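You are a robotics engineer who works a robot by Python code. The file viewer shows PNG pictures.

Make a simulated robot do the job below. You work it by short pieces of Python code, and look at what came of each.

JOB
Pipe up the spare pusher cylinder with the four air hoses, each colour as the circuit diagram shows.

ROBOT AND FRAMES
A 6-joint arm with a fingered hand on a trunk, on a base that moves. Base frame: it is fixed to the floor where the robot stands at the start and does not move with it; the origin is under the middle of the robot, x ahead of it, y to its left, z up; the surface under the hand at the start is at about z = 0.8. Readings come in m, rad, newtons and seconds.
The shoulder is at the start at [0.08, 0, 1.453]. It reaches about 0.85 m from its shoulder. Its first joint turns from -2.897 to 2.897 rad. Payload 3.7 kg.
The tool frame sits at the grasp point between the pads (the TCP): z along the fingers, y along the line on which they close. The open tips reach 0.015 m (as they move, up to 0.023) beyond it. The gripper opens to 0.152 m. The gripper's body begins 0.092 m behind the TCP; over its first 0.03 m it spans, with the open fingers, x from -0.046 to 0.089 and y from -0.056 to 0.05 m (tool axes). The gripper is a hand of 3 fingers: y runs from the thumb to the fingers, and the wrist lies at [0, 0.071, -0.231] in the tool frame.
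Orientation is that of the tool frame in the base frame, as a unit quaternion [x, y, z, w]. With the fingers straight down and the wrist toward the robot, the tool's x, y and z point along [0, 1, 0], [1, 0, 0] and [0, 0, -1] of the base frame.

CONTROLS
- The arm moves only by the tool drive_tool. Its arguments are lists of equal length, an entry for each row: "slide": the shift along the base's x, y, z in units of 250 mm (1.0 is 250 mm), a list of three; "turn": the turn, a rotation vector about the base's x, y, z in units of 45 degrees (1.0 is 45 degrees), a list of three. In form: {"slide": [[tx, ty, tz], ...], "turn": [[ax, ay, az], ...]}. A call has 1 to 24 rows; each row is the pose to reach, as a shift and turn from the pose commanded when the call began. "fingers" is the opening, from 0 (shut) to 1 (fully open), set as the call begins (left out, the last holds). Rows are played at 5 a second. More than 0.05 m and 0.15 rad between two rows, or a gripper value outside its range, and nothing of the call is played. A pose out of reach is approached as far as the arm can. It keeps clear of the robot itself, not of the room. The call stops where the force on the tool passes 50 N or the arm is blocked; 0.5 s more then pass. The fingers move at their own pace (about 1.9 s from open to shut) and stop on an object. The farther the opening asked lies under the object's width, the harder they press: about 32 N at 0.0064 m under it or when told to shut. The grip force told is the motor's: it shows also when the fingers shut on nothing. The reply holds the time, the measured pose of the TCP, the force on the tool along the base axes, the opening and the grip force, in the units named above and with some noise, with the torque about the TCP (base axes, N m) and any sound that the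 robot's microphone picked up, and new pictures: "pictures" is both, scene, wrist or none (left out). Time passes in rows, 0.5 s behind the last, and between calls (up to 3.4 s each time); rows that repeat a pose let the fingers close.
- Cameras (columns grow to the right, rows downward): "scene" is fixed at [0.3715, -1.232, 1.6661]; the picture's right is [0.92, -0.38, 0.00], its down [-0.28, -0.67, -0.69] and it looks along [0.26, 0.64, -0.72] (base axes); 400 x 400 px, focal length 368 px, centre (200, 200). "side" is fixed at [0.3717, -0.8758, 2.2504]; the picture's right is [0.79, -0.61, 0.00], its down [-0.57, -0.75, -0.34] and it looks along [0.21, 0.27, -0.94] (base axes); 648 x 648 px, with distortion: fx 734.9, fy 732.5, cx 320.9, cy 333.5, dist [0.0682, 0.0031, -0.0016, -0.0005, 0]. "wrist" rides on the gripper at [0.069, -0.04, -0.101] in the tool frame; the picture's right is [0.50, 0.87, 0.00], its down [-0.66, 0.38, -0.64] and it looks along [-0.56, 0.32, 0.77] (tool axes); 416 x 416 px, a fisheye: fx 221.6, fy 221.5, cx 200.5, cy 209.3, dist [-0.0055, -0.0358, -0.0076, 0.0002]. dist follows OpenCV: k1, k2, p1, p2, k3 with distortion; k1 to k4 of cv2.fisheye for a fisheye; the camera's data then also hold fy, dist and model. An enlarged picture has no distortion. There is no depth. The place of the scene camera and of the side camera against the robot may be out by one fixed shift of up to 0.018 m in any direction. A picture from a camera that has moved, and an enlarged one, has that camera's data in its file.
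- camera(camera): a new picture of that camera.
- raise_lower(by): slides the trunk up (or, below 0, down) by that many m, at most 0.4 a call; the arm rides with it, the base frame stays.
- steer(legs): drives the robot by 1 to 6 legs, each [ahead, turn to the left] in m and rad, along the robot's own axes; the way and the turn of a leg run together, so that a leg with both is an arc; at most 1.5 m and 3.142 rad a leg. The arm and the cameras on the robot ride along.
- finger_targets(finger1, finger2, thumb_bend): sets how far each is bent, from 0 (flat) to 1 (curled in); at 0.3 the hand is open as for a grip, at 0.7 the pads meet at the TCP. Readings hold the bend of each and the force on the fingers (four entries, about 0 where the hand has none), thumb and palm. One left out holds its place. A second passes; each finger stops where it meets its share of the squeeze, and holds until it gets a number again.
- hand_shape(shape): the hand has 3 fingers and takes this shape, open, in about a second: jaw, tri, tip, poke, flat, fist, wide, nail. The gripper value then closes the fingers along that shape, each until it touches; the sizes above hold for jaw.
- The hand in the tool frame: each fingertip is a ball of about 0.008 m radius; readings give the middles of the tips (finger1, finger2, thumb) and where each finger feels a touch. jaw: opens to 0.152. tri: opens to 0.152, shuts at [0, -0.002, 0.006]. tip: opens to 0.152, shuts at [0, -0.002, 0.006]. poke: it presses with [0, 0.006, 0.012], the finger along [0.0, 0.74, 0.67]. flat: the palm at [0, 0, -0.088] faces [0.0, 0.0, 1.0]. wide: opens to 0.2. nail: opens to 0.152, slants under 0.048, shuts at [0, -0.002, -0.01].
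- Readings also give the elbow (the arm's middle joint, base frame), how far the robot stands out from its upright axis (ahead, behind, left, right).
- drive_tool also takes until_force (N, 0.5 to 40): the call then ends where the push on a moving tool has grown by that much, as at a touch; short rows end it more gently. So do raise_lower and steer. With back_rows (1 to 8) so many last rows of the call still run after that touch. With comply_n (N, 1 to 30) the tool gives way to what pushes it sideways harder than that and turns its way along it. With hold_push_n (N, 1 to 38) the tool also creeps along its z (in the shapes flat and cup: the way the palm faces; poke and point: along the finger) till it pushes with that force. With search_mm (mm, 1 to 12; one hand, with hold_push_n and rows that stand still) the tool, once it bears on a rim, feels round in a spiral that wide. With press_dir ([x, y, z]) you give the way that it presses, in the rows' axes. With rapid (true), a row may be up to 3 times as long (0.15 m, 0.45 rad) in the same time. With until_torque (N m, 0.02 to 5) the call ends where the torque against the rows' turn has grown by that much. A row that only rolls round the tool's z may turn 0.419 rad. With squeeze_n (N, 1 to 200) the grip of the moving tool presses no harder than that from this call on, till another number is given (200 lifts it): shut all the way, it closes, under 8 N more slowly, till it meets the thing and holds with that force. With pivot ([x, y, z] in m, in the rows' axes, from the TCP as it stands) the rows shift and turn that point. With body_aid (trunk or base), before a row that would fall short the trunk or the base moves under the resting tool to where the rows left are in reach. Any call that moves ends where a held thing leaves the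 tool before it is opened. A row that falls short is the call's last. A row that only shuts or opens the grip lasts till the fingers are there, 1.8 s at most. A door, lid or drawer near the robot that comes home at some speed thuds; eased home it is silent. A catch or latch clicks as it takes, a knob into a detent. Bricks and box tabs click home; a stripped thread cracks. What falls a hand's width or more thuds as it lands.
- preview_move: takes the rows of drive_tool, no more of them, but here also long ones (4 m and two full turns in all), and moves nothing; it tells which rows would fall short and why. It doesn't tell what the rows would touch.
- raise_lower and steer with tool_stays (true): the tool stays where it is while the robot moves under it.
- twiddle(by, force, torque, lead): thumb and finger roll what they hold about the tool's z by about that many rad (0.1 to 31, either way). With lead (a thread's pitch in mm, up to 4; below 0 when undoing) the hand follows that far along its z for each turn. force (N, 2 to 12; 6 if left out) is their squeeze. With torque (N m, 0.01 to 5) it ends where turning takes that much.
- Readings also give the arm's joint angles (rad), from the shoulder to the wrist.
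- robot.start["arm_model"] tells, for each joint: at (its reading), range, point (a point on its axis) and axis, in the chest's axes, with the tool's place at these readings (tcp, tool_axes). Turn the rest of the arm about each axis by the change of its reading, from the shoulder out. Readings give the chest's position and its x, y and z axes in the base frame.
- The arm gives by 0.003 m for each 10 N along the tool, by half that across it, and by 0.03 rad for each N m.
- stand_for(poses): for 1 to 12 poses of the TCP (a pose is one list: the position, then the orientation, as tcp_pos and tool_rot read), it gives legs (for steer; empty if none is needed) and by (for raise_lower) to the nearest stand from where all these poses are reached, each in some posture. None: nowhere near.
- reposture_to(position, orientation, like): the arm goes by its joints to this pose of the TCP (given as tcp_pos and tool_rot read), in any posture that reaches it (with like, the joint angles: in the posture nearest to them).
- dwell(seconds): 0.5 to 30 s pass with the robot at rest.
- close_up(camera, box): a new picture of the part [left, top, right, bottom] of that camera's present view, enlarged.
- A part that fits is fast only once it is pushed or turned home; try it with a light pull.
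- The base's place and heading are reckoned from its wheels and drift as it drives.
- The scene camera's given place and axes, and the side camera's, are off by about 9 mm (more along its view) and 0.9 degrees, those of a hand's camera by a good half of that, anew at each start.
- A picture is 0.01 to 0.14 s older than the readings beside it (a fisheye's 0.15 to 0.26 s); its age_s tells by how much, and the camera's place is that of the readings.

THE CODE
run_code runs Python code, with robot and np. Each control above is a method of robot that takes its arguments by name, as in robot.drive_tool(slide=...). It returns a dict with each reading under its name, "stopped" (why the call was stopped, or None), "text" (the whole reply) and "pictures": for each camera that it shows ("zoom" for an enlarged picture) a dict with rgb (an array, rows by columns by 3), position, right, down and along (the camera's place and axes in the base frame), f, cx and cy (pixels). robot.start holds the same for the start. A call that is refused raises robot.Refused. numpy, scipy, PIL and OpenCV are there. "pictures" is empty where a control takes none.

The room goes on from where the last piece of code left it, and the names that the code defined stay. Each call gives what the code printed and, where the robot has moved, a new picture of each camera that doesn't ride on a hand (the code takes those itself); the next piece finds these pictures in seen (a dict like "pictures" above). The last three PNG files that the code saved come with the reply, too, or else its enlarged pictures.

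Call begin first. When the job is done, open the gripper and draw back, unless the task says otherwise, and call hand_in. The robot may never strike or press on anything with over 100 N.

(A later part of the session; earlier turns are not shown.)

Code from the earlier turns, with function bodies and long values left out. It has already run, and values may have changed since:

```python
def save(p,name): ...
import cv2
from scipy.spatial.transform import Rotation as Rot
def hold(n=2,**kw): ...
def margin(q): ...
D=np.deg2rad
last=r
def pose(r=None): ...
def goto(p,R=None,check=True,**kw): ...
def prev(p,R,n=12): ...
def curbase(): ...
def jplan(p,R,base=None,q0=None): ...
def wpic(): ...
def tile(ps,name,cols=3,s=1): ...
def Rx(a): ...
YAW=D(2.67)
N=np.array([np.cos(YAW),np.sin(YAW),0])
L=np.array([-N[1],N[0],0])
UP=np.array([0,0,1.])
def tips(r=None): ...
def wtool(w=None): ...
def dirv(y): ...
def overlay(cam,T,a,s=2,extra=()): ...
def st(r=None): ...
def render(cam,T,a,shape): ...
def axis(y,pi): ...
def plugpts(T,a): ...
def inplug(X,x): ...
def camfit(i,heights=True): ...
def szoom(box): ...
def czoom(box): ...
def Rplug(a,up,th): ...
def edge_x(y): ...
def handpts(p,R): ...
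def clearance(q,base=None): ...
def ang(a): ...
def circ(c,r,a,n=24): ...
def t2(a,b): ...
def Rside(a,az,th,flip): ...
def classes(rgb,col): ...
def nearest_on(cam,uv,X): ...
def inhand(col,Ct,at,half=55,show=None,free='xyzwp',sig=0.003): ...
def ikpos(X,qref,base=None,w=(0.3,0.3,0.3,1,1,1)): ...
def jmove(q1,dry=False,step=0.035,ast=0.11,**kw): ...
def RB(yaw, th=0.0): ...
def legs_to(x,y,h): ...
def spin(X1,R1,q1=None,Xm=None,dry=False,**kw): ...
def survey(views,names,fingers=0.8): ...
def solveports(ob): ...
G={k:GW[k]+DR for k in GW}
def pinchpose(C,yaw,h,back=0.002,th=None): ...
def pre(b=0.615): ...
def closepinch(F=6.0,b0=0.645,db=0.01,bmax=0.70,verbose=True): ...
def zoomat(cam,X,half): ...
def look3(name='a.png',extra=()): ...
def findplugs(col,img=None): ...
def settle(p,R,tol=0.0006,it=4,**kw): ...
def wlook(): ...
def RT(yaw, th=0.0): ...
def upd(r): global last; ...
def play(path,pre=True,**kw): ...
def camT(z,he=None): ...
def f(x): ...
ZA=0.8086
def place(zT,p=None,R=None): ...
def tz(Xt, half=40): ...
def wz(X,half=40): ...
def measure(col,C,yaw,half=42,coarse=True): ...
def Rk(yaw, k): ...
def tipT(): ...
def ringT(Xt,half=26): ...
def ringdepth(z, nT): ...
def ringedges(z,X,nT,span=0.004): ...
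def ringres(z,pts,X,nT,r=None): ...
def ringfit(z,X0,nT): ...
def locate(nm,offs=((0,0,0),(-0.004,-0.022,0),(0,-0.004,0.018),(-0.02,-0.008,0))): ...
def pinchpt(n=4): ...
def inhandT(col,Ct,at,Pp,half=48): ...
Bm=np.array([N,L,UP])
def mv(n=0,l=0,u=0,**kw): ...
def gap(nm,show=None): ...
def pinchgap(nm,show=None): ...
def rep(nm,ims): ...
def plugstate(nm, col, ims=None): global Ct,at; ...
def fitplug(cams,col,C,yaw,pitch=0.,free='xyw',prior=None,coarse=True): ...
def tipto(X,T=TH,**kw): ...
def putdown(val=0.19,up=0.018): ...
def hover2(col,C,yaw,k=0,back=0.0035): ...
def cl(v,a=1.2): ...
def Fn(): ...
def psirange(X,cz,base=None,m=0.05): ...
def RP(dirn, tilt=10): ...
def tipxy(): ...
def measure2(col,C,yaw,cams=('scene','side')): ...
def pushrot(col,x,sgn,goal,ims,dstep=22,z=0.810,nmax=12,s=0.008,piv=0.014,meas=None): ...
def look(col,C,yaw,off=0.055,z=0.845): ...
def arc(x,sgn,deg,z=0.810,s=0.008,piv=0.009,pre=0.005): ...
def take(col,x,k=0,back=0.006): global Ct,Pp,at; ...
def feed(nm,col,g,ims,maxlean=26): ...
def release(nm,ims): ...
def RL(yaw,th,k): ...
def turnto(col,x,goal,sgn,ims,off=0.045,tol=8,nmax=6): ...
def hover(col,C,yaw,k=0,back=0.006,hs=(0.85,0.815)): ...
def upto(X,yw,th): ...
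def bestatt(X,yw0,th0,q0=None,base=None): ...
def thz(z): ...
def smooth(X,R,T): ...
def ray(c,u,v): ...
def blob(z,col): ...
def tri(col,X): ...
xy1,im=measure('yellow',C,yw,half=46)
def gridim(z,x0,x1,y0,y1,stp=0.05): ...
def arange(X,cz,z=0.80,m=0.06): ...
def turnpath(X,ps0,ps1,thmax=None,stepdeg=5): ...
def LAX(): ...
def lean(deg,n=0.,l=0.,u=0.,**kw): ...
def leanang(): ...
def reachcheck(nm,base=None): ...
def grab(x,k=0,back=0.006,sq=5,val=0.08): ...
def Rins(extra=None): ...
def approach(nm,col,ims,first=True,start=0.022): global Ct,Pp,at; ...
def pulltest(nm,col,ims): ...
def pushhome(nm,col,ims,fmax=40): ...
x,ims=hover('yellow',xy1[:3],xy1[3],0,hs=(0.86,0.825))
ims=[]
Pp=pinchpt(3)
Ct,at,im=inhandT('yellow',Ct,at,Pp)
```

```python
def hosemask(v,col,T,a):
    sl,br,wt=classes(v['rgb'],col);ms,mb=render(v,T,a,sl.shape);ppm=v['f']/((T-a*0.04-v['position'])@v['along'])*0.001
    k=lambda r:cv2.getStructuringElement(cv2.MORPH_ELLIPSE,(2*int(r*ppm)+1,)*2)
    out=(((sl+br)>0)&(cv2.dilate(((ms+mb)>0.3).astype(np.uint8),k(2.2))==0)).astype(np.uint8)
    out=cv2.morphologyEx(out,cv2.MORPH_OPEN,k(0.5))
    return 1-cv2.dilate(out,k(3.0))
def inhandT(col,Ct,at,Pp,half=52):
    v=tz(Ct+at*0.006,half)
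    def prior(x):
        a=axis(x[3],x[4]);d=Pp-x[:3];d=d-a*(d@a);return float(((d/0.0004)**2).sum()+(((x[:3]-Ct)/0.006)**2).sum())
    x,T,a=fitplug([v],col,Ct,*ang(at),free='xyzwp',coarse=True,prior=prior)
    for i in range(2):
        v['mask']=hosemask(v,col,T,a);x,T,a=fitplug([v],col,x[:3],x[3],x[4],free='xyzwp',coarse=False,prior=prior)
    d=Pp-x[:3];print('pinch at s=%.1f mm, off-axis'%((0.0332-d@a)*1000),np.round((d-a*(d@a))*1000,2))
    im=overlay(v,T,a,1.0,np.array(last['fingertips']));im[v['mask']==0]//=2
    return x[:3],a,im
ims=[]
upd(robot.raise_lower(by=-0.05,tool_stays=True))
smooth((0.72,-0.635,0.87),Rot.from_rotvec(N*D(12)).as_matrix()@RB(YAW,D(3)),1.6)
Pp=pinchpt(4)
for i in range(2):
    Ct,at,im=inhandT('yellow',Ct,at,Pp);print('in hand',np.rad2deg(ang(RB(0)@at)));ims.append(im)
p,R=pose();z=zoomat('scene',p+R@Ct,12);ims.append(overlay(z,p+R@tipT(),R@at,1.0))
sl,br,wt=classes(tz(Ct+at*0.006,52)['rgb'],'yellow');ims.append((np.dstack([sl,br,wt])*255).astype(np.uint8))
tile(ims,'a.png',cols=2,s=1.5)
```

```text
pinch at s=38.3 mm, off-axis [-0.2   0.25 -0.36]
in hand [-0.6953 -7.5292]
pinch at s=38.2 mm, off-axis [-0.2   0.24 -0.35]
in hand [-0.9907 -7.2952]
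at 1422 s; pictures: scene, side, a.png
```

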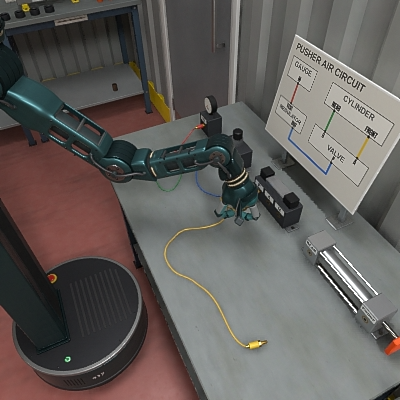

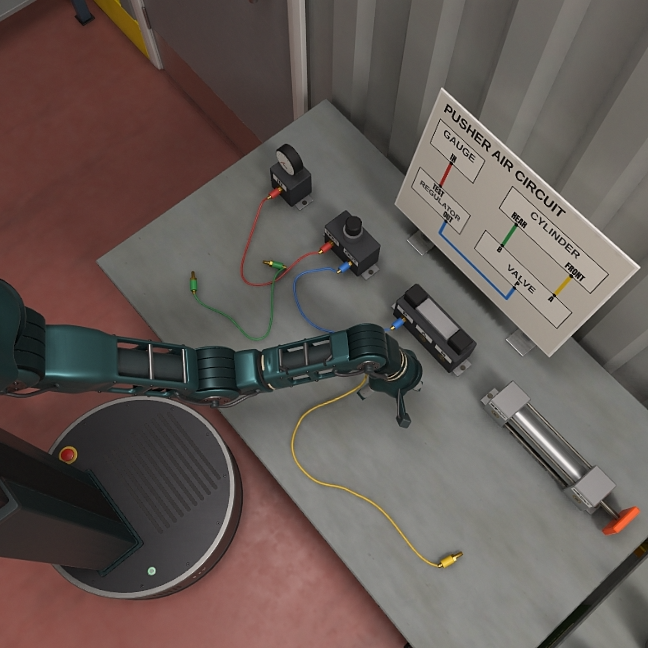

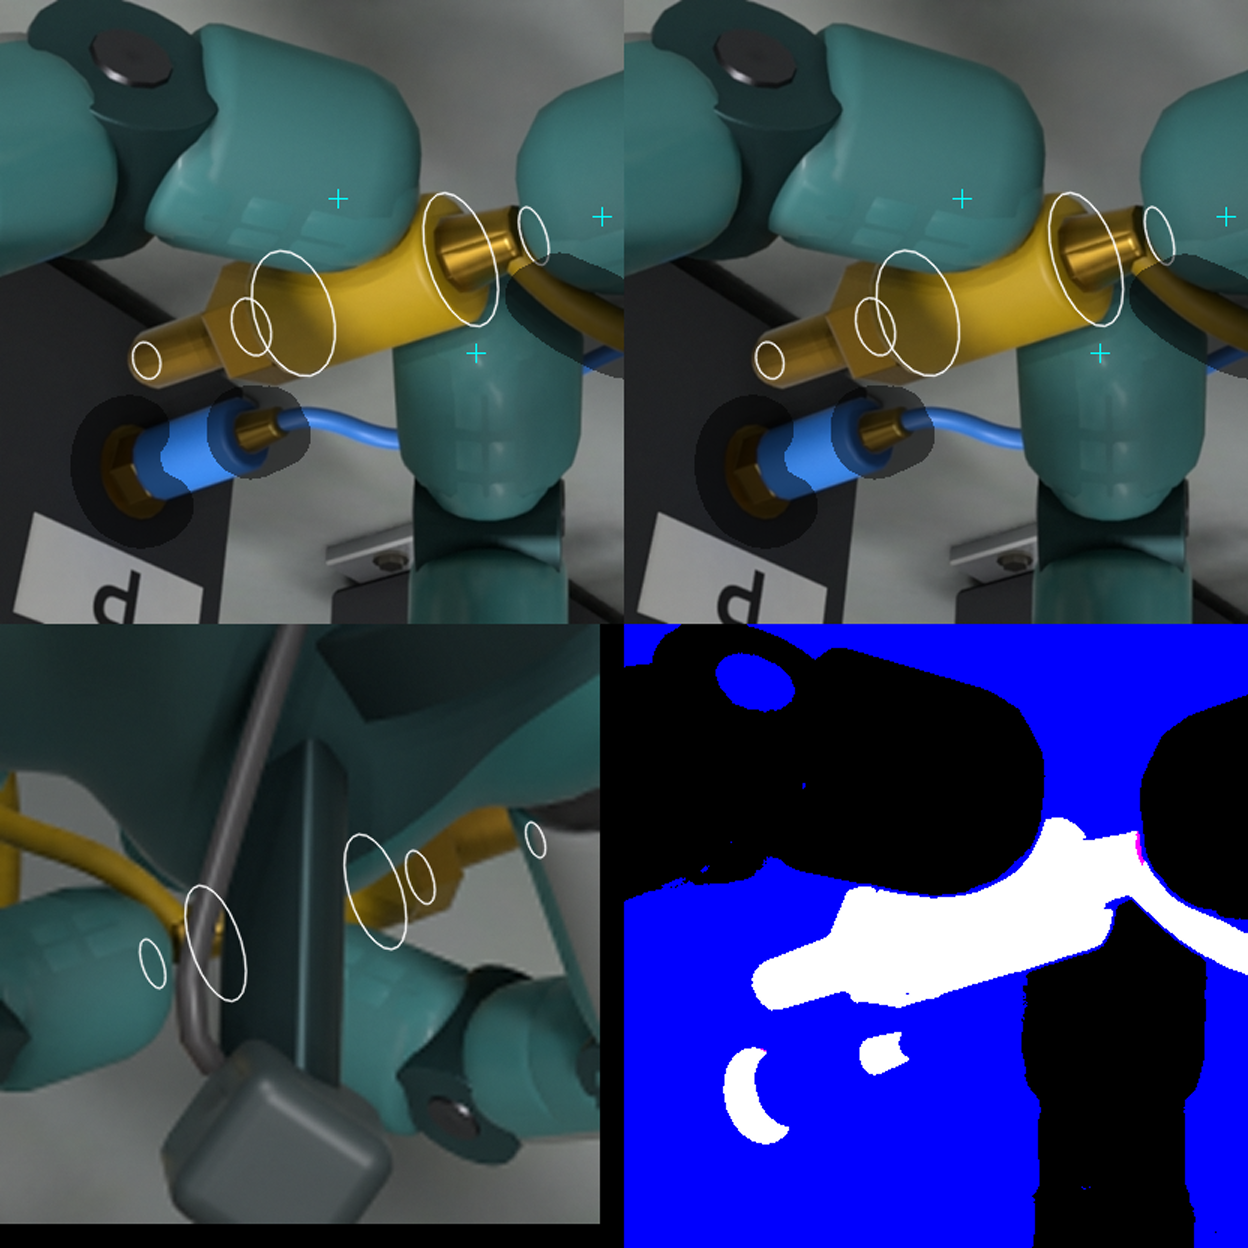

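```python
ims=[];EL,EY=1.,0.
G['A']=G['P']+(np.array([0.839,-0.617,0])-np.array([0.8367,-0.562,0]));print(G['A'],G['B'],G['P'])
Ri=Rins();goto(G['A']-N*0.04+UP*0.008-L*0.012-Ri@tipT(),Ri,check=False,step=0.008,ast=0.05,tail=0)
g=approach('A','yellow',ims);st()
tile(ims+[wpic()],'a.png',cols=3)
```

```text
[ 0.837  -0.619   0.8411] [ 0.8418 -0.6712  0.8412] [ 0.8347 -0.564   0.8411]
pinch at s=38.1 mm, off-axis [-0.17  0.18 -0.39]
axis [0.9 0.6] lean 8.5
gap [23.4  0.5 -0.4] [-0.1  0.  -0.2]
gap [9.  0.3 0.4] [ 0.5 -0.1 -0.5]
gap [ 3.8  0.1 -0.2] [ 0.1 -0.3 -0.4]
p [0.7901, -0.6166, 0.8286] F [0.12, -0.26, -0.45] T [0.0, 0.02, -0.02] grip 5.3 bend [0.73, 0.73, 0.57] ff [0.1, 3.5, 0.1, 0.0, 3.9, 0.0] 
  tips [[0.0119, 0.007, -0.0125], [-0.013, 0.0065, -0.0105], [0.0, -0.0161, -0.0113]] touch [None, [-0.0087, 0.002, -0.0109], [-0.0029, -0.0106, -0.0103]]
at 1430 s; pictures: scene, side, a.png
```

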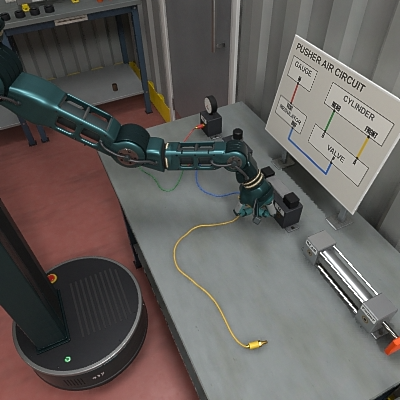

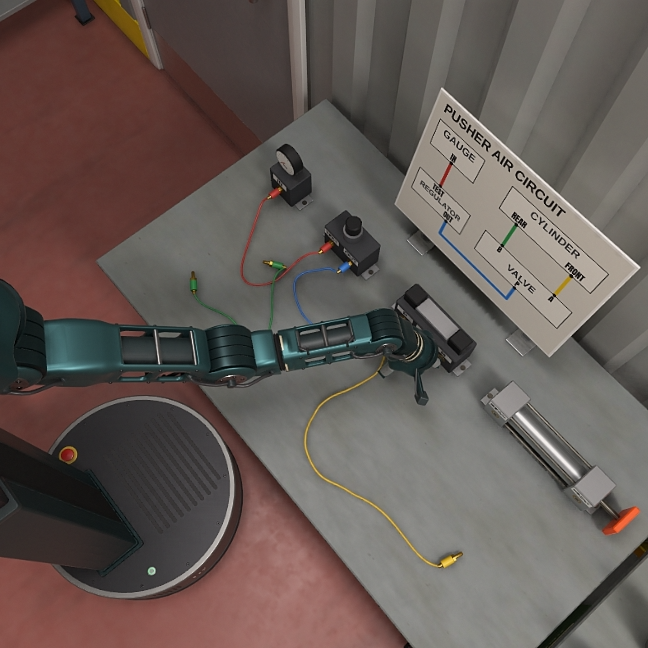

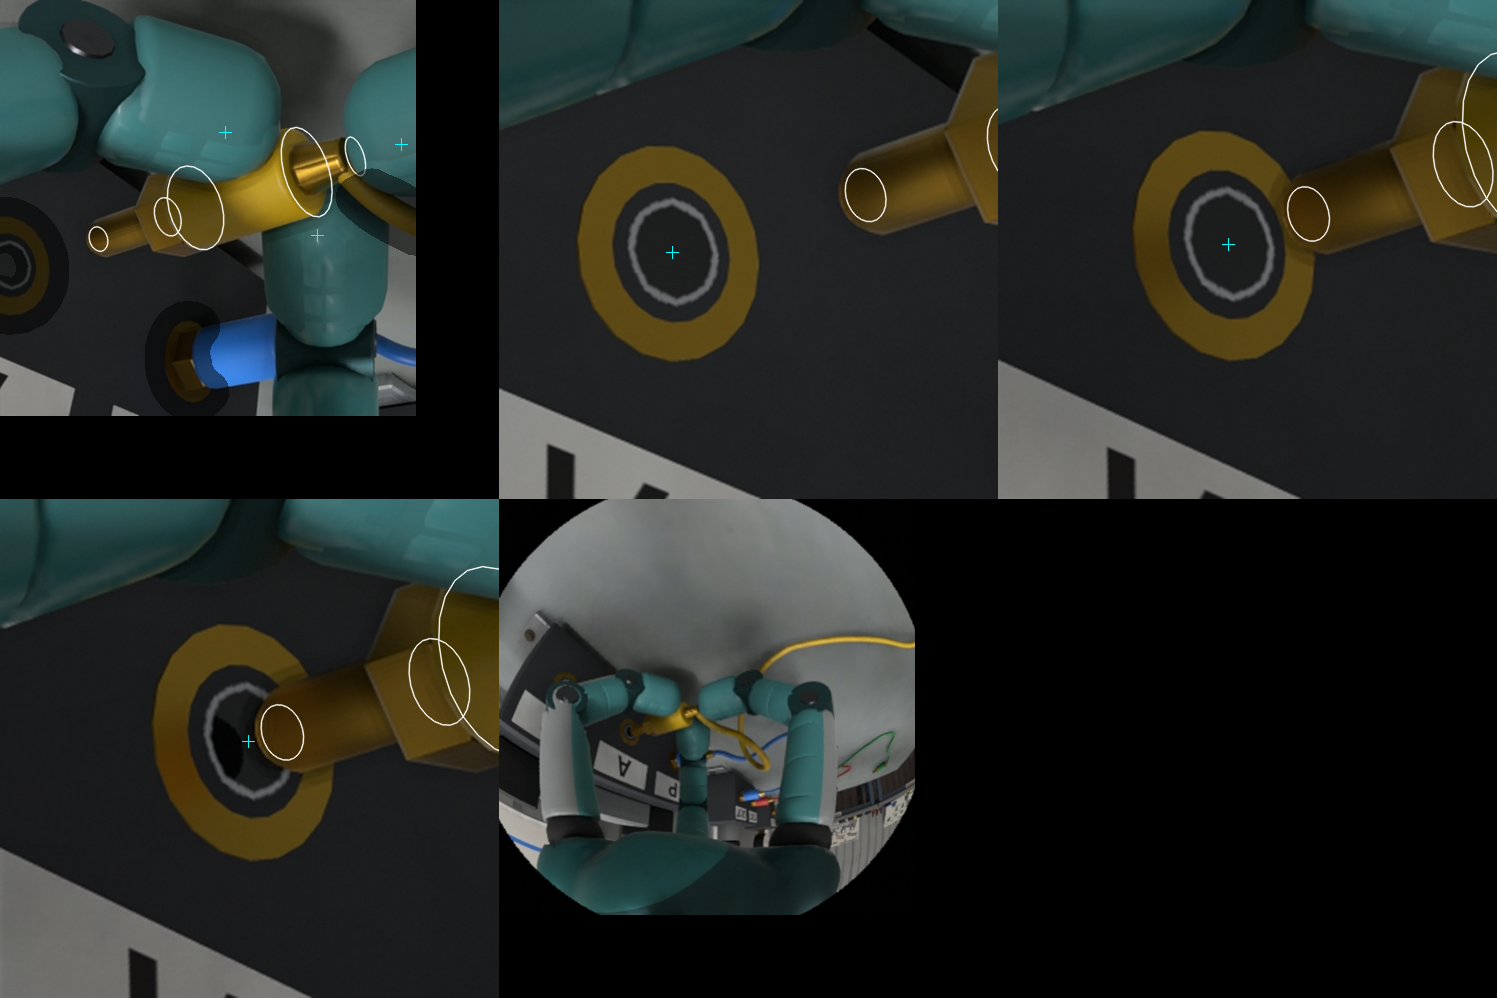

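```python
def feed(nm,col,g,ims,maxlean=27):
    p,R=pose();G[nm]=p+R@tipT()+Bm.T@g*1e-3;s0=(tipT()-Pp)@at*1000
    mv(g[0]+1.5,0,0,step=0.001,tail=3);d,rp=plugstate(nm,col,ims);d=s0-rp[0]
    if Fn()[0]<-1.2: print('not entering');return False
    mv(cl(4.5-d,3.5),0,0,step=0.001,tail=3);d,rp=plugstate(nm,col,ims);d=s0-rp[0]
    if d<3.2: print('shallow');return False
    da=(maxlean-leanang())/4
    for i,n in enumerate([1.5,2,2.2,2.2]):
        if i==2: upd(hold(3,fingers=0.07,squeeze_n=8))
        lean(da,n=n,l=cl(rp[1]*0.7),u=cl((rp[2]-0.3)*0.7));d,rp=plugstate(nm,col,ims);d=s0-rp[0];print('   lean',round(leanang(),1),'d',round(d,1),last['ft_torque'])
        if d<3.5 or last['short'] or last['stopped'] or np.abs(Fn()[1:]).max()>4 or abs(last['ft_torque'][2])>0.15: print('check');return False
    return True
ims=[]
ok=feed('A','yellow',g,ims);st()
tile(ims,'a.png',cols=3)
```

```text
depth 1.2 err at face [-0.3 -1.1] axis deg [ 1.  -1.3] pinch s 37.4 ring-pinch [36.2  0.7  0. ] F [-0.1 -0.1 -0.5] ff [0.  3.5 3.7]
  depth 2.5 err at face [-0.3 -1.1] axis deg [ 1.4 -1.6] pinch s 37.0 ring-pinch [34.4  1.  -0.1] F [-1.1  0.   0.1] ff [0.1 3.8 3.7]
  depth 3.8 err at face [-0.2 -1. ] axis deg [ 1.9 -1. ] pinch s 37.1 ring-pinch [33.3  0.9  0.1] F [-2.3  0.1 -0.2] ff [0.3 3.9 3.9]
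   lean 12.8 d 4.7 [0.01, -0.04, 0.0]
  depth 4.6 err at face [-0.5 -0.8] axis deg [0.9 0.2] pinch s 37.5 ring-pinch [32.8  0.5  0.3] F [-4.5 -0.3 -0.8] ff [0.9 4.1 4.2]
   lean 17.3 d 5.2 [-0.02, 0.0, 0.01]
  depth -3.9 err at face [-0.6 -0.5] axis deg [-2.5  0.5] pinch s 25.7 ring-pinch [29.6 -0.6  0.8] F [-3.4 -0.1 -0.8] ff [2.7 6.8 8.4]
   lean 22.1 d 8.5 [-0.01, 0.0, 0.0]
  depth -5.7 err at face [-0.4 -0.5] axis deg [-0.9 -1.4] pinch s 23.0 ring-pinch [28.7 -0.2 -0.2] F [-5.6  0.3 -1. ] ff [4.4 7.3 7.9]
   lean 26.5 d 9.4 [-0.03, -0.03, -0.04]
p [0.8075, -0.6154, 0.8269] F [-5.59, 0.0, -1.0] T [-0.03, -0.03, -0.04] grip 7.8 bend [0.74, 0.73, 0.58] ff [4.4, 7.3, 0.1, 0.1, 7.9, 0.0] 
  tips [[0.0113, 0.0063, -0.0137], [-0.0122, 0.0075, -0.0099], [-0.0003, -0.0159, -0.0095]] touch [[0.0051, 0.0022, -0.0121], [-0.0085, 0.002, -0.0111], [-0.003, -0.0114, -0.0097]]
at 1440 s; pictures: scene, side, a.png
```

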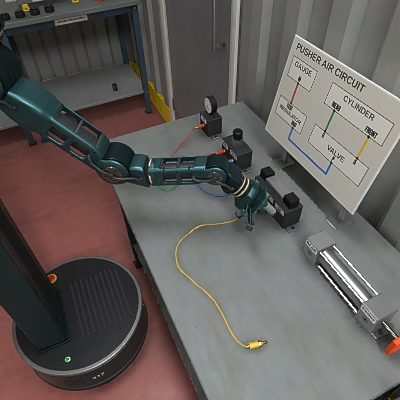

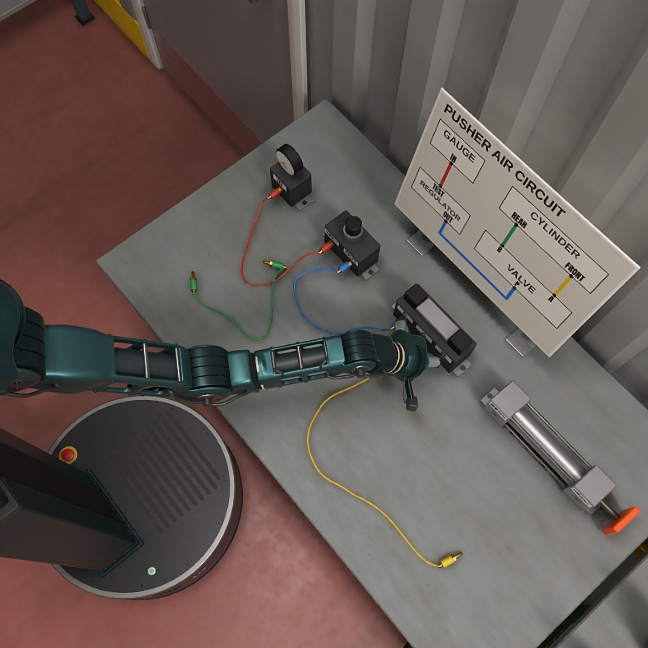

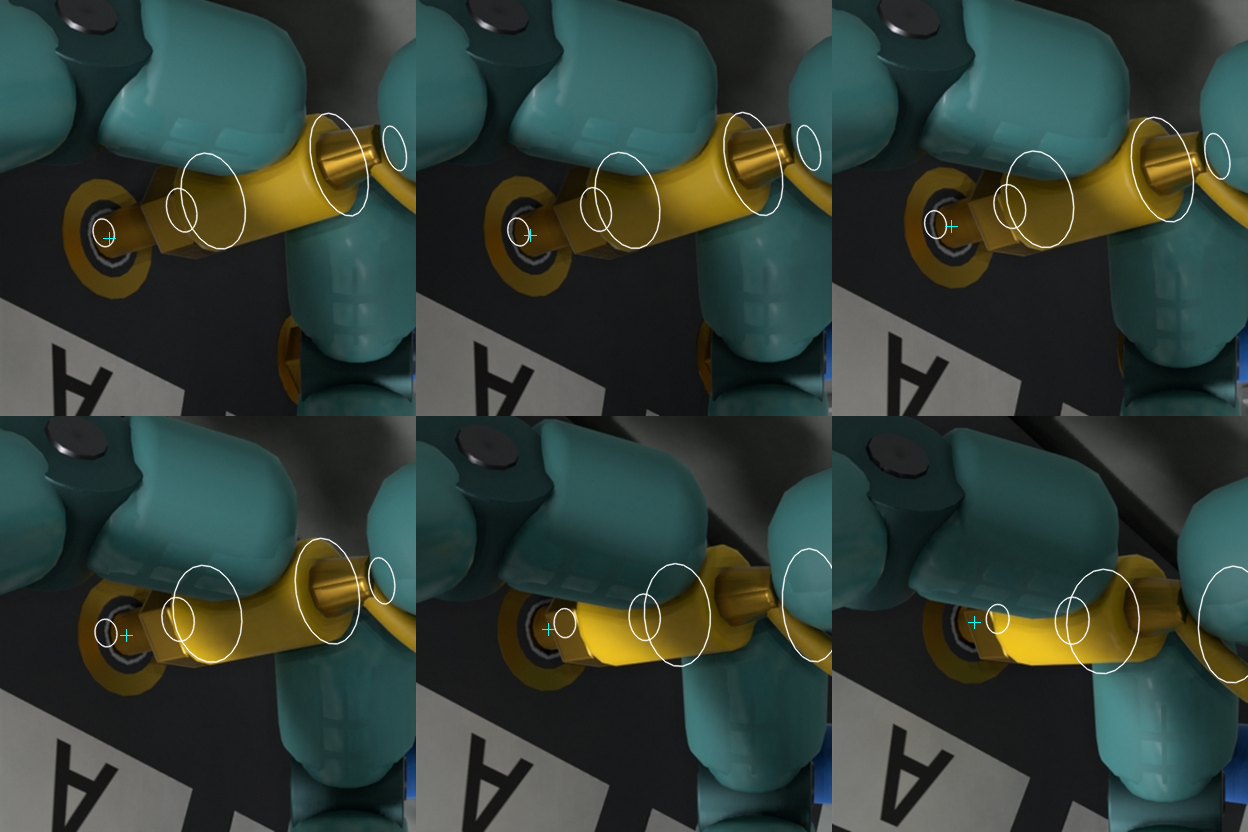

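```python
ims=[]
lean(2.5)
snap=pushhome('A','yellow',ims)
if snap:
    print(pulltest('A','yellow',ims))
tile(ims+[zoomat('scene',G['A']-N*0.03+[0,0,0.01],22)],'a.png',cols=3)
```

```text
[-8.1  0.1  0. ] Tz -0.02 [0.8101, -0.6151, 0.8265] [ 9.  12.2 12.5]
[-10.   -0.   -0.5] Tz -0.03 [0.8091, -0.6157, 0.827] [ 9.7 12.7 13.2]
[-11.6   0.7   0.2] Tz -0.05 [0.8088, -0.6156, 0.8266] [10.2 13.4 13.4]
[-13.7   0.5  -0. ] Tz -0.06 [0.8107, -0.6152, 0.8247] [10.5 14.3 14.6]
[-14.5   0.1   0.4] Tz -0.05 [0.8112, -0.6151, 0.8245] [13.1 18.8 19.3]
  >> heard: snap
[-11.3  -0.2   1. ] Tz -0.05 [0.815, -0.6147, 0.8263] [12.6 18.8 19.1]
  depth -4.3 err at face [-0.7 -1.2] axis deg [-0.7 -3.9] pinch s 19.0 ring-pinch [23.3  0.5  0.1] F [-11.3  -0.2   1. ] ff [12.6 18.8 19.1]
bottom [-13.3   0.1   0.6] [0.8155, -0.6142, 0.8266]
eased [-2.1  0.   1.3] [0.1, 2.7, 0.0, 0.1, 2.7, 0.0] [0.8152, -0.6175, 0.8278]
[-2.5 -1.6  0.9] [0.8143, -0.6152, 0.8286] [0.1 4.2 5.6]
[-1.4 -1.7  1.8] [0.8141, -0.6151, 0.8284] [0.  5.  6.6]
[ 2.9 -2.3  1.6] [0.8144, -0.6148, 0.8274] [0.1 4.3 6. ]
  depth -4.9 err at face [-0.7 -1.4] axis deg [-0.9 -7.1] pinch s 18.8 ring-pinch [23.6  0.6 -1. ] F [ 2.9 -2.3  1.6] ff [0.1 4.3 6. ]
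True
at 1457 s; pictures: scene, side, a.png
```

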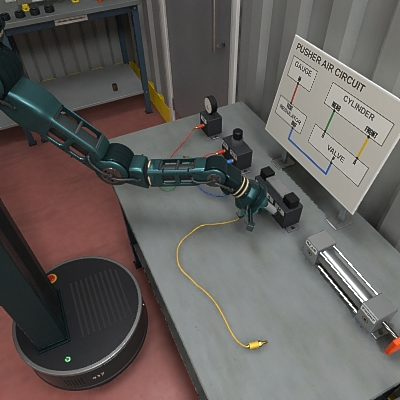

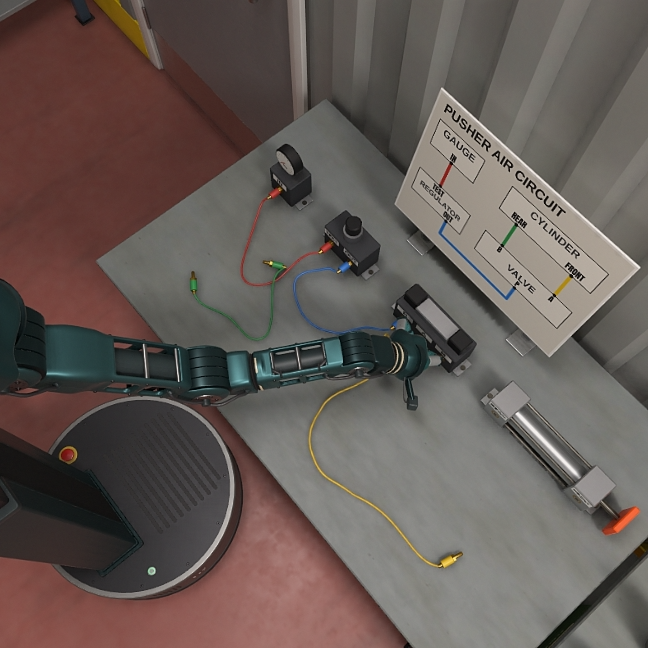

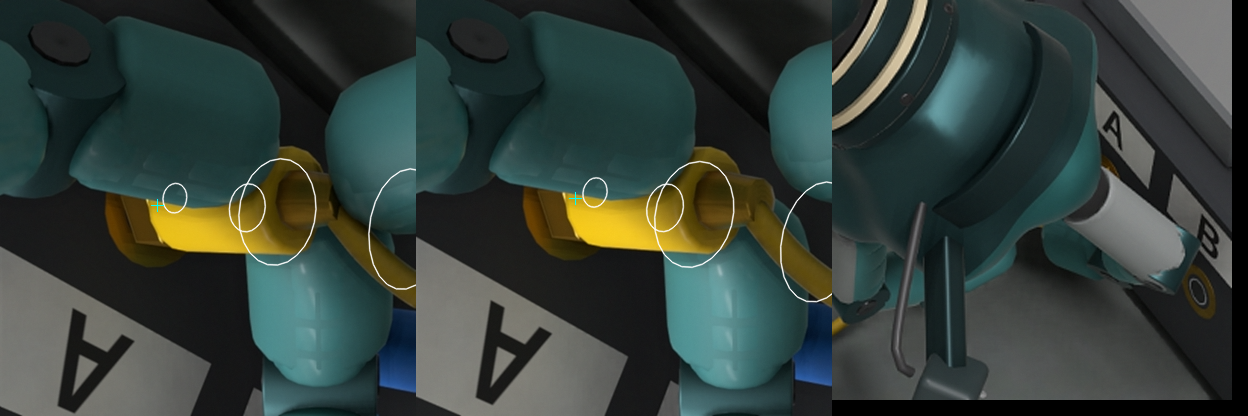

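```python
ims=[]
release('A',ims)
tile(ims,'a.png',cols=3)
save({'rgb':gridim(zoomat('side',np.array([0.60,-0.30,0.81]),81),0.40,0.95,-0.6,-0.1)},'b.png')
```

```text
[ 0.4 -0.1 -0. ] [0.0, 0.0, 0.1, 0.0, 0.0, 0.0]
[-0.4  0.2  0.1] [0.1, 0.0, 0.2, 0.0, 0.0, 0.0]
p [0.7813, -0.6159, 0.8865] F [0.01, 0.12, -0.43] T [0.03, 0.0, -0.01] grip 0.1 bend [0.67, 0.67, 0.52] ff [0.0, 0.0, 0.1, 0.0, 0.0, 0.0] 
  tips [[0.0222, 0.0138, -0.0108], [-0.0205, 0.0112, -0.0096], [0.0005, -0.0245, -0.0101]] touch None
at 1464 s; pictures: scene, side, a.png, b.png
```

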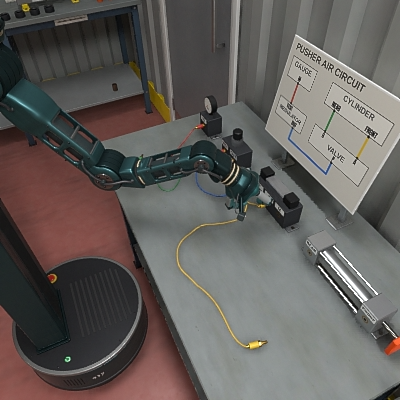

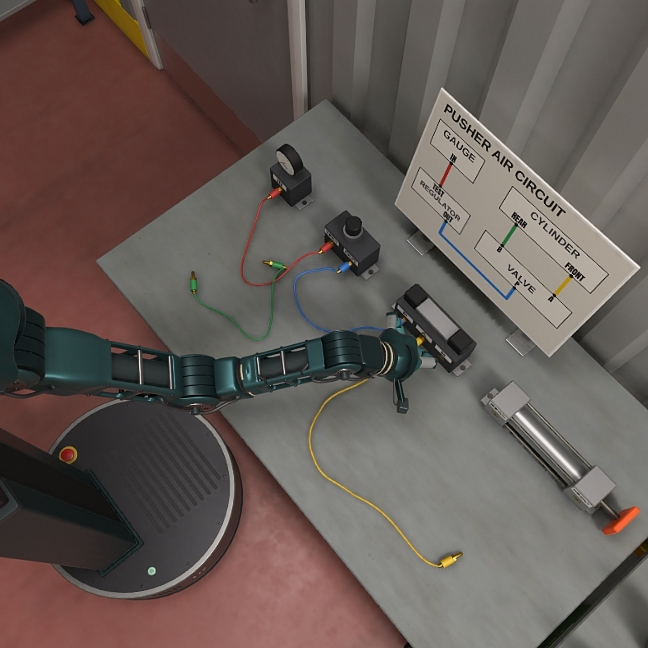

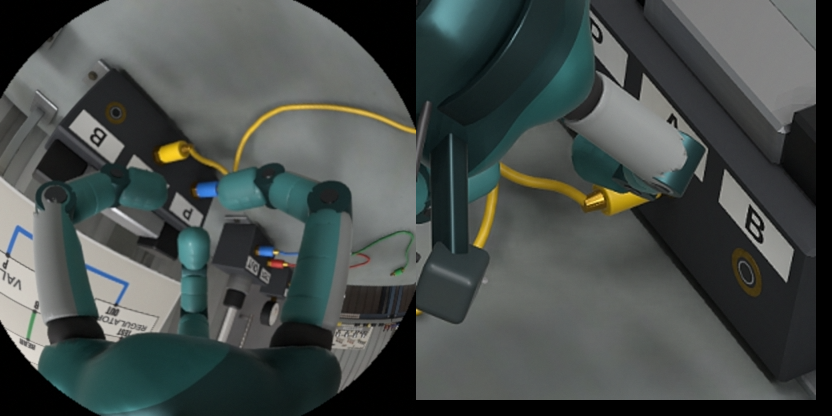

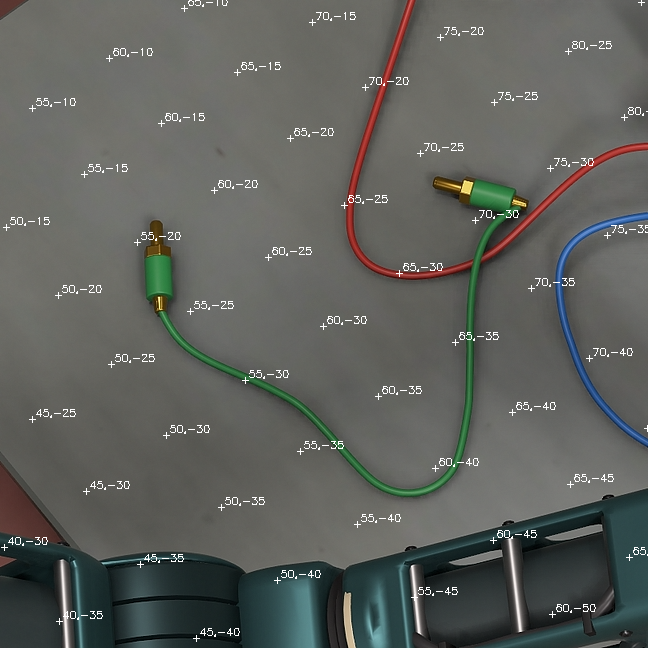

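```python
ROLL=0.
smooth((0.72,-0.56,0.92),RB(D(5),D(12)),1.6)
upd(robot.raise_lower(by=0.07));print(curbase())
for z in (0.80,0.85):
    q=jplan([0.538,-0.237,z],RB(D(52)));print(q,margin(q),clearance(q))
t=prev((0.60,-0.28,0.90),RB(D(40),D(5)));print(t[:100])
smooth((0.60,-0.28,0.90),RB(D(40),D(5)),3)
x,ims=hover('green',np.array([0.546,-0.226,ZA]),D(52),0)
tile(ims+[wpic()],'a.png',cols=3)
```

```text
(0.1543, -0.3635, np.float64(0.03180517923051849), 1.3494)
[-0.4876 -0.0839  0.      1.8792 -0.4292 -1.2399 -2.4585] 0.5434612021657625 (np.float64(-0.016), np.float64(0.149))
[-0.4876 -0.0564  0.      2.0435 -0.4097 -1.4152 -2.5389] 0.4630570441847466 (np.float64(0.034), np.float64(0.178))
every row is in reach
fingertips at the last pose, as now bent (base frame): [[0.581, -0.296, 0.909]
[ 0.5454 -0.2266  0.8086  1.0157  0.    ] 58.2
[ 0.5459 -0.2274  0.8086  1.0149  0.    ] 58.1
at 1475 s; pictures: scene, side, a.png
```

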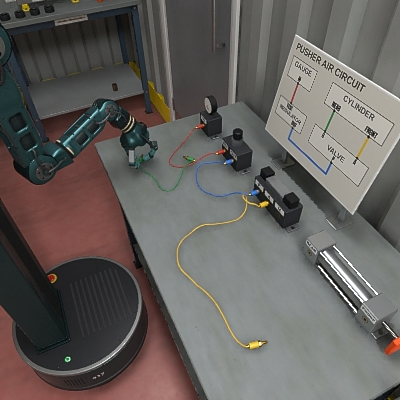

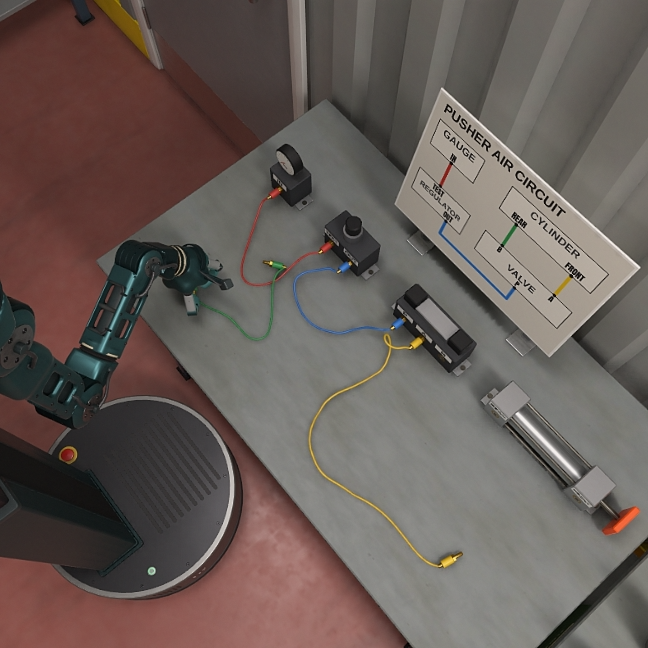

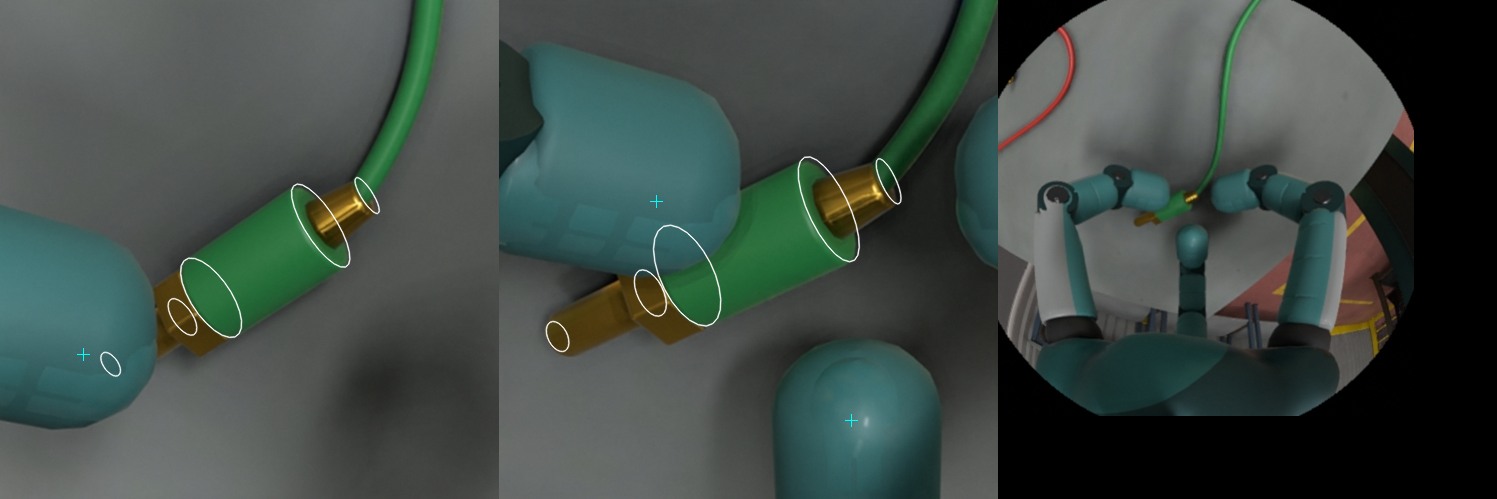

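```python
im=take('green',x,0,back=0.006)
tile([im,wpic()],'a.png',cols=3)
KG=[((0.60,-0.28,0.93),25,18),((0.67,-0.31,1.05),8,42),((0.71,-0.31,1.17),0,62),((0.72,-0.31,1.28),0,76),((0.72,-0.31,1.40),0,86)]
for X,yw,th in KG:
    q=jplan(X,RB(D(yw),D(th)));print(X,None if q is None else (q.round(2),round(margin(q),2),clearance(q)))
```

```text
STOPPED: stopped in row 5: the force on the tool changed by as much as was asked; the commanded pos
p [0.5398, -0.2379, 0.797] F [-0.13, 0.16, 2.37] T [-0.04, -0.01, 0.01] grip 0.1 bend [0.68, 0.68, 0.54] ff [0.6, 0.1, 0.0, 0.0, 1.0, 0.0] 
  tips [[0.0202, 0.011, -0.0097], [-0.0197, 0.011, -0.0098], [0.0002, -0.0231, -0.01]] touch [[0.0194, 0.0115, -0.0023], None, [0.0003, -0.0229, -0.0029]]
tilt [-0.2  0.2]
p [0.5403, -0.2392, 0.7968] F [0.34, 0.2, 2.21] T [0.02, -0.09, 0.0] grip 4.7 bend [0.74, 0.73, 0.58] ff [0.1, 2.0, 0.0, 0.0, 3.8, 0.0] 
  tips [[0.0112, 0.006, -0.0124], [-0.0125, 0.007, -0.0113], [0.0002, -0.0152, -0.0111]] touch [None, [-0.0114, 0.0021, -0.0088], [-0.0021, -0.0128, -0.0064]]
p [0.5386, -0.2374, 0.8249] F [-0.4, 0.3, -0.5] T [0.0, 0.02, -0.01] grip 0.8 bend [0.74, 0.72, 0.59] ff [0.0, 1.5, 0.1, 0.0, 1.7, 0.0] 
  tips [[0.0102, 0.0066, -0.0105], [-0.0123, 0.0069, -0.0098], [0.0, -0.015, -0.0105]] touch [None, [-0.0107, 0.0001, -0.0098], [-0.004, -0.0105, -0.0096]]
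pinch at s=44.8 mm, off-axis [-0.18  0.47 -0.49]
in hand [14.4117 -5.7832]
(0.6, -0.28, 0.93) (array([-0.33, -0.01,  0.  ,  2.23, -0.54, -1.49, -2.23]), np.float64(0.34), (np.float64(0.112), np.float64(0.189)))
(0.67, -0.31, 1.05) (array([-0.3 ,  0.11,  0.  ,  2.36, -0.77, -1.46, -1.99]), np.float64(0.21), (np.float64(0.213), np.float64(0.173)))
(0.71, -0.31, 1.17) (array([-0.38,  0.28,  0.  ,  2.38, -1.03, -1.39, -1.86]), np.float64(0.18), (np.float64(0.321), np.float64(0.168)))
(0.72, -0.31, 1.28) (array([-0.38,  0.44,  0.  ,  2.45, -1.05, -1.32, -1.91]), np.float64(0.12), (np.float64(0.422), np.float64(0.182)))
(0.72, -0.31, 1.4) (array([-0.38,  0.73,  0.  ,  2.46, -1.02, -1.32, -2.07]), np.float64(0.11), (np.float64(0.533), np.float64(0.242)))
at 1484 s; pictures: scene, side, a.png
```

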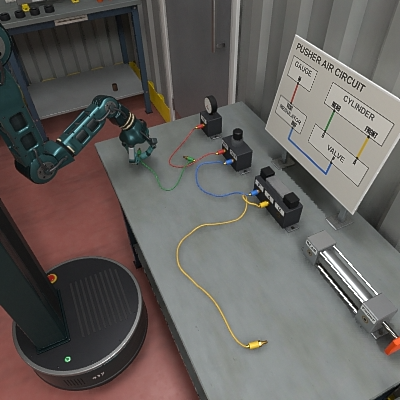

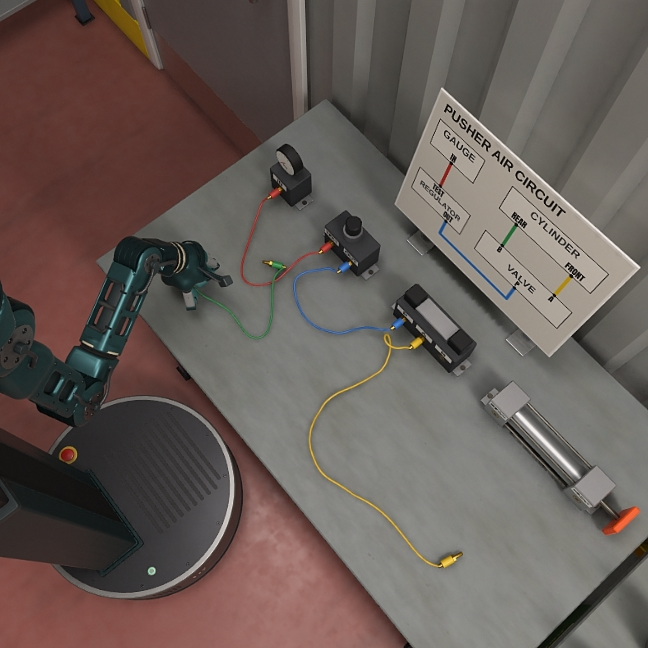

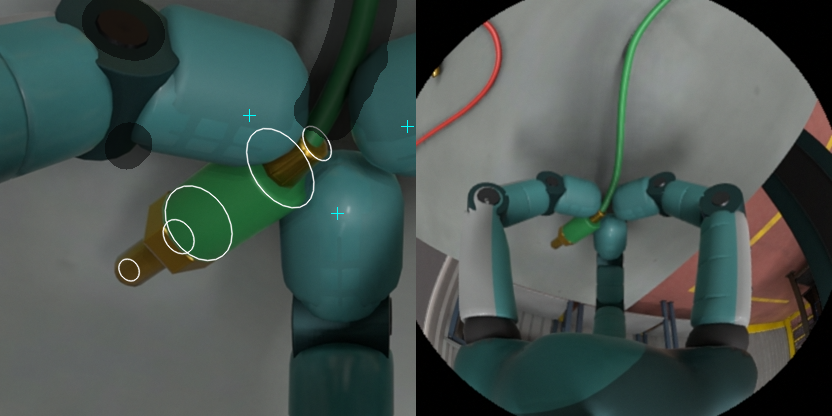

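```python
smooth((0.55,-0.235,0.815),RB(D(15)),2)
C,yw=putdown(up=0.03)
x,ims=hover('green',C,yw,0,hs=(0.835,0.815),back=0.0045)
tile(ims+[wpic()],'a.png',cols=3)
```

```text
STOPPED: stopped in row 4: the force on the tool changed by as much as was asked; the commanded pos
[ 0.5699 -0.2272  0.8086  0.6136  0.    ] 35.2
[ 0.5689 -0.2284  0.8086  0.6202  0.    ] 35.5
at 1497 s; pictures: scene, side, a.png
```

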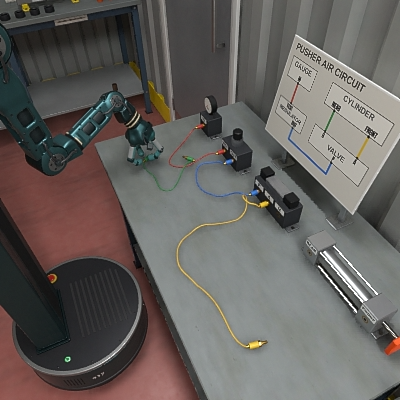

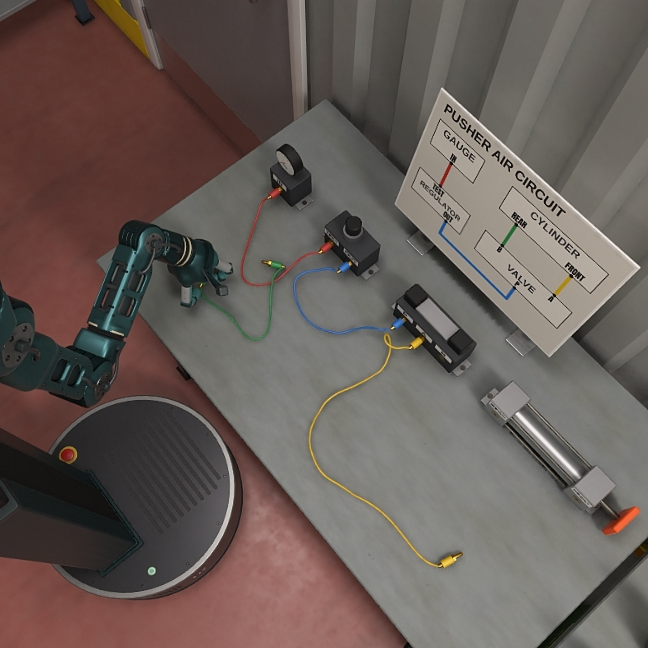

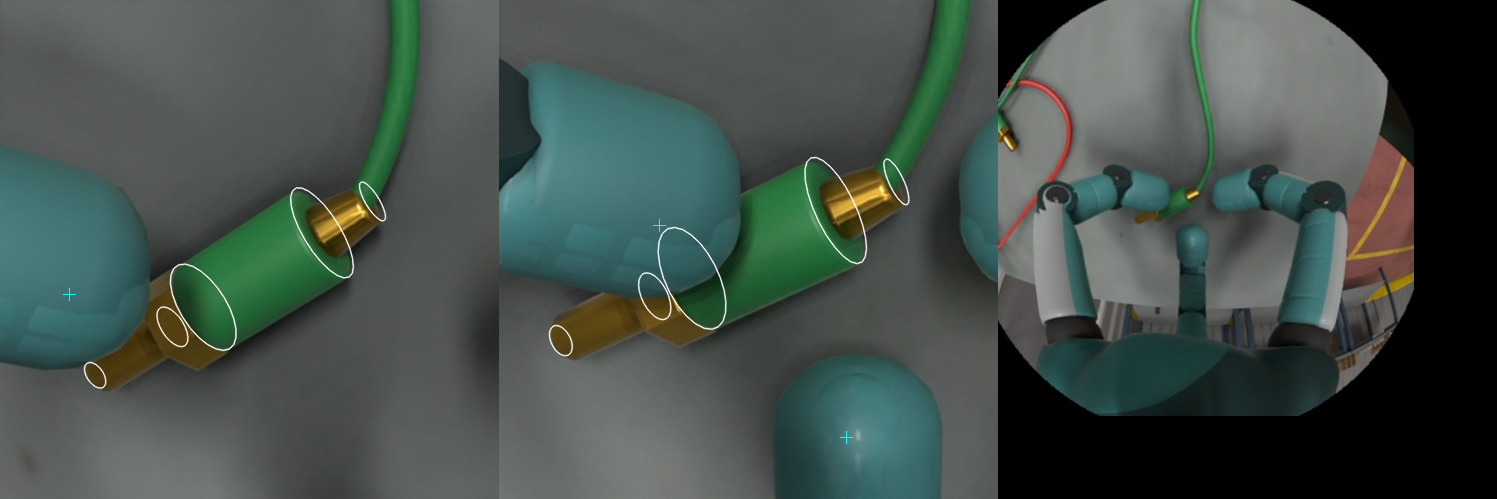

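```python
x2=x.copy();x2[:3]+=dirv(x[3]+np.pi/2)*0.0007
im=take('green',x2,0,back=0.0045)
tile([im,wpic()],'a.png',cols=3)
```

```text
STOPPED: stopped in row 6: the force on the tool changed by as much as was asked; the commanded pos
p [0.5597, -0.2357, 0.7974] F [0.08, 0.51, 2.6] T [0.04, 0.01, 0.0] grip 0.0 bend [0.68, 0.68, 0.54] ff [0.8, 1.3, 0.1, 0.0, 0.5, 0.0] 
  tips [[0.0196, 0.0109, -0.0092], [-0.018, 0.0116, -0.0097], [-0.0005, -0.0226, -0.0101]] touch [[0.0196, 0.0109, -0.002], [-0.0187, 0.0106, -0.0016], [-0.0005, -0.0229, -0.0019]]
tilt [ 0.1 -0.1]
p [0.5606, -0.2347, 0.7982] F [-0.15, 0.06, 2.52] T [-0.02, 0.0, -0.01] grip 5.3 bend [0.73, 0.72, 0.58] ff [0.0, 5.2, 0.0, 0.0, 5.5, 0.1] 
  tips [[0.0107, 0.0071, -0.011], [-0.0126, 0.0089, -0.0112], [0.0008, -0.0166, -0.0106]] touch [None, [-0.0113, 0.0024, -0.0083], [-0.002, -0.0121, -0.008]]
p [0.5588, -0.236, 0.8256] F [0.2, -0.7, -0.1] T [0.01, 0.02, -0.02] grip 5.2 bend [0.73, 0.72, 0.58] ff [0.0, 3.6, 0.1, 0.0, 3.5, 0.0] 
  tips [[0.0108, 0.0062, -0.0124], [-0.0126, 0.0089, -0.0112], [0.0, -0.0166, -0.0099]] touch [None, [-0.0102, 0.001, -0.0108], [-0.0031, -0.0101, -0.0108]]
pinch at s=39.8 mm, off-axis [-0.28  0.55 -0.59]
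in hand [ 4.1519 -1.0372]
at 1505 s; pictures: scene, side, a.png
```

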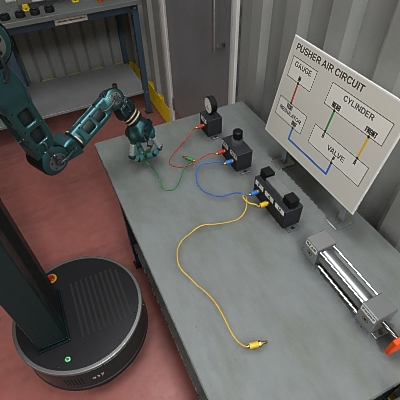

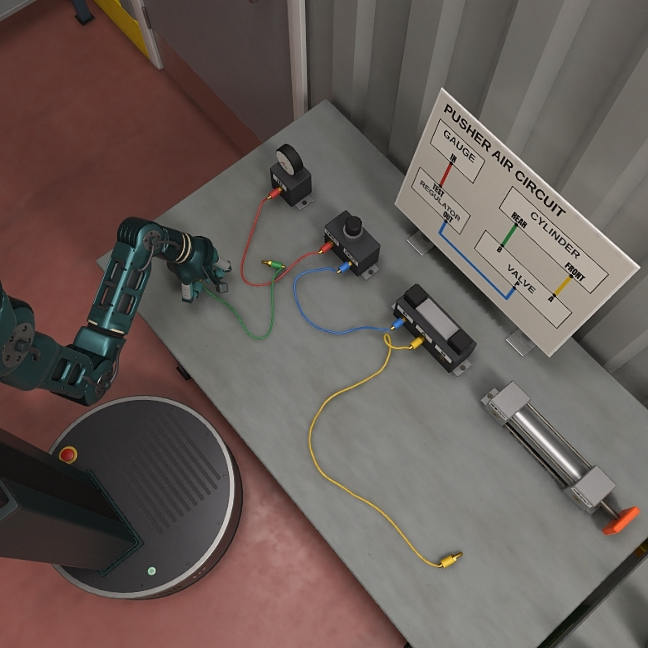

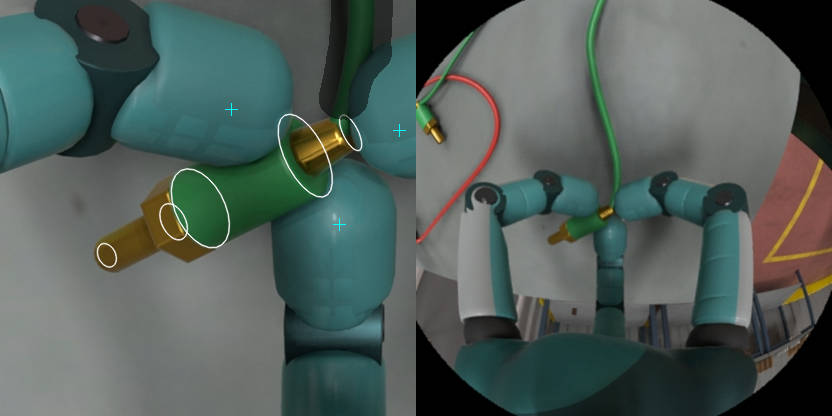

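```python
ims=[]
for X,yw,th in [((0.60,-0.28,0.93),20,18),((0.66,-0.31,1.05),6,42),((0.70,-0.31,1.17),0,62)]:
    t=prev(X,RB(D(yw),D(th)))
    if 'every row' not in t: print(t);break
    smooth(X,RB(D(yw),D(th)),2)
ims.append(zoomat('scene',np.array([0.66,-0.32,0.87]),50))
for X,yw,th in [((0.715,-0.305,1.24),0,72),((0.72,-0.30,1.31),0,79),((0.72,-0.30,1.40),0,86)]:
    r=upto(X,yw,th)
    if r['stopped'] or r['short']: break
tile(ims,'a.png',cols=2)
```

```text
[0.7135, -0.3042, 1.2401] [0.23, 0.26, -0.11] [0.0, 3.7, 0.0, 0.0, 3.9, 0.1]
[0.72, -0.2992, 1.3111] [0.24, -0.2, -0.39] [0.0, 3.6, 0.0, 0.1, 4.0, 0.1]
[0.721, -0.2999, 1.3992] [0.19, 0.16, -0.4] [0.0, 3.8, 0.0, 0.1, 4.0, 0.0]
at 1524 s; pictures: scene, side, a.png
```

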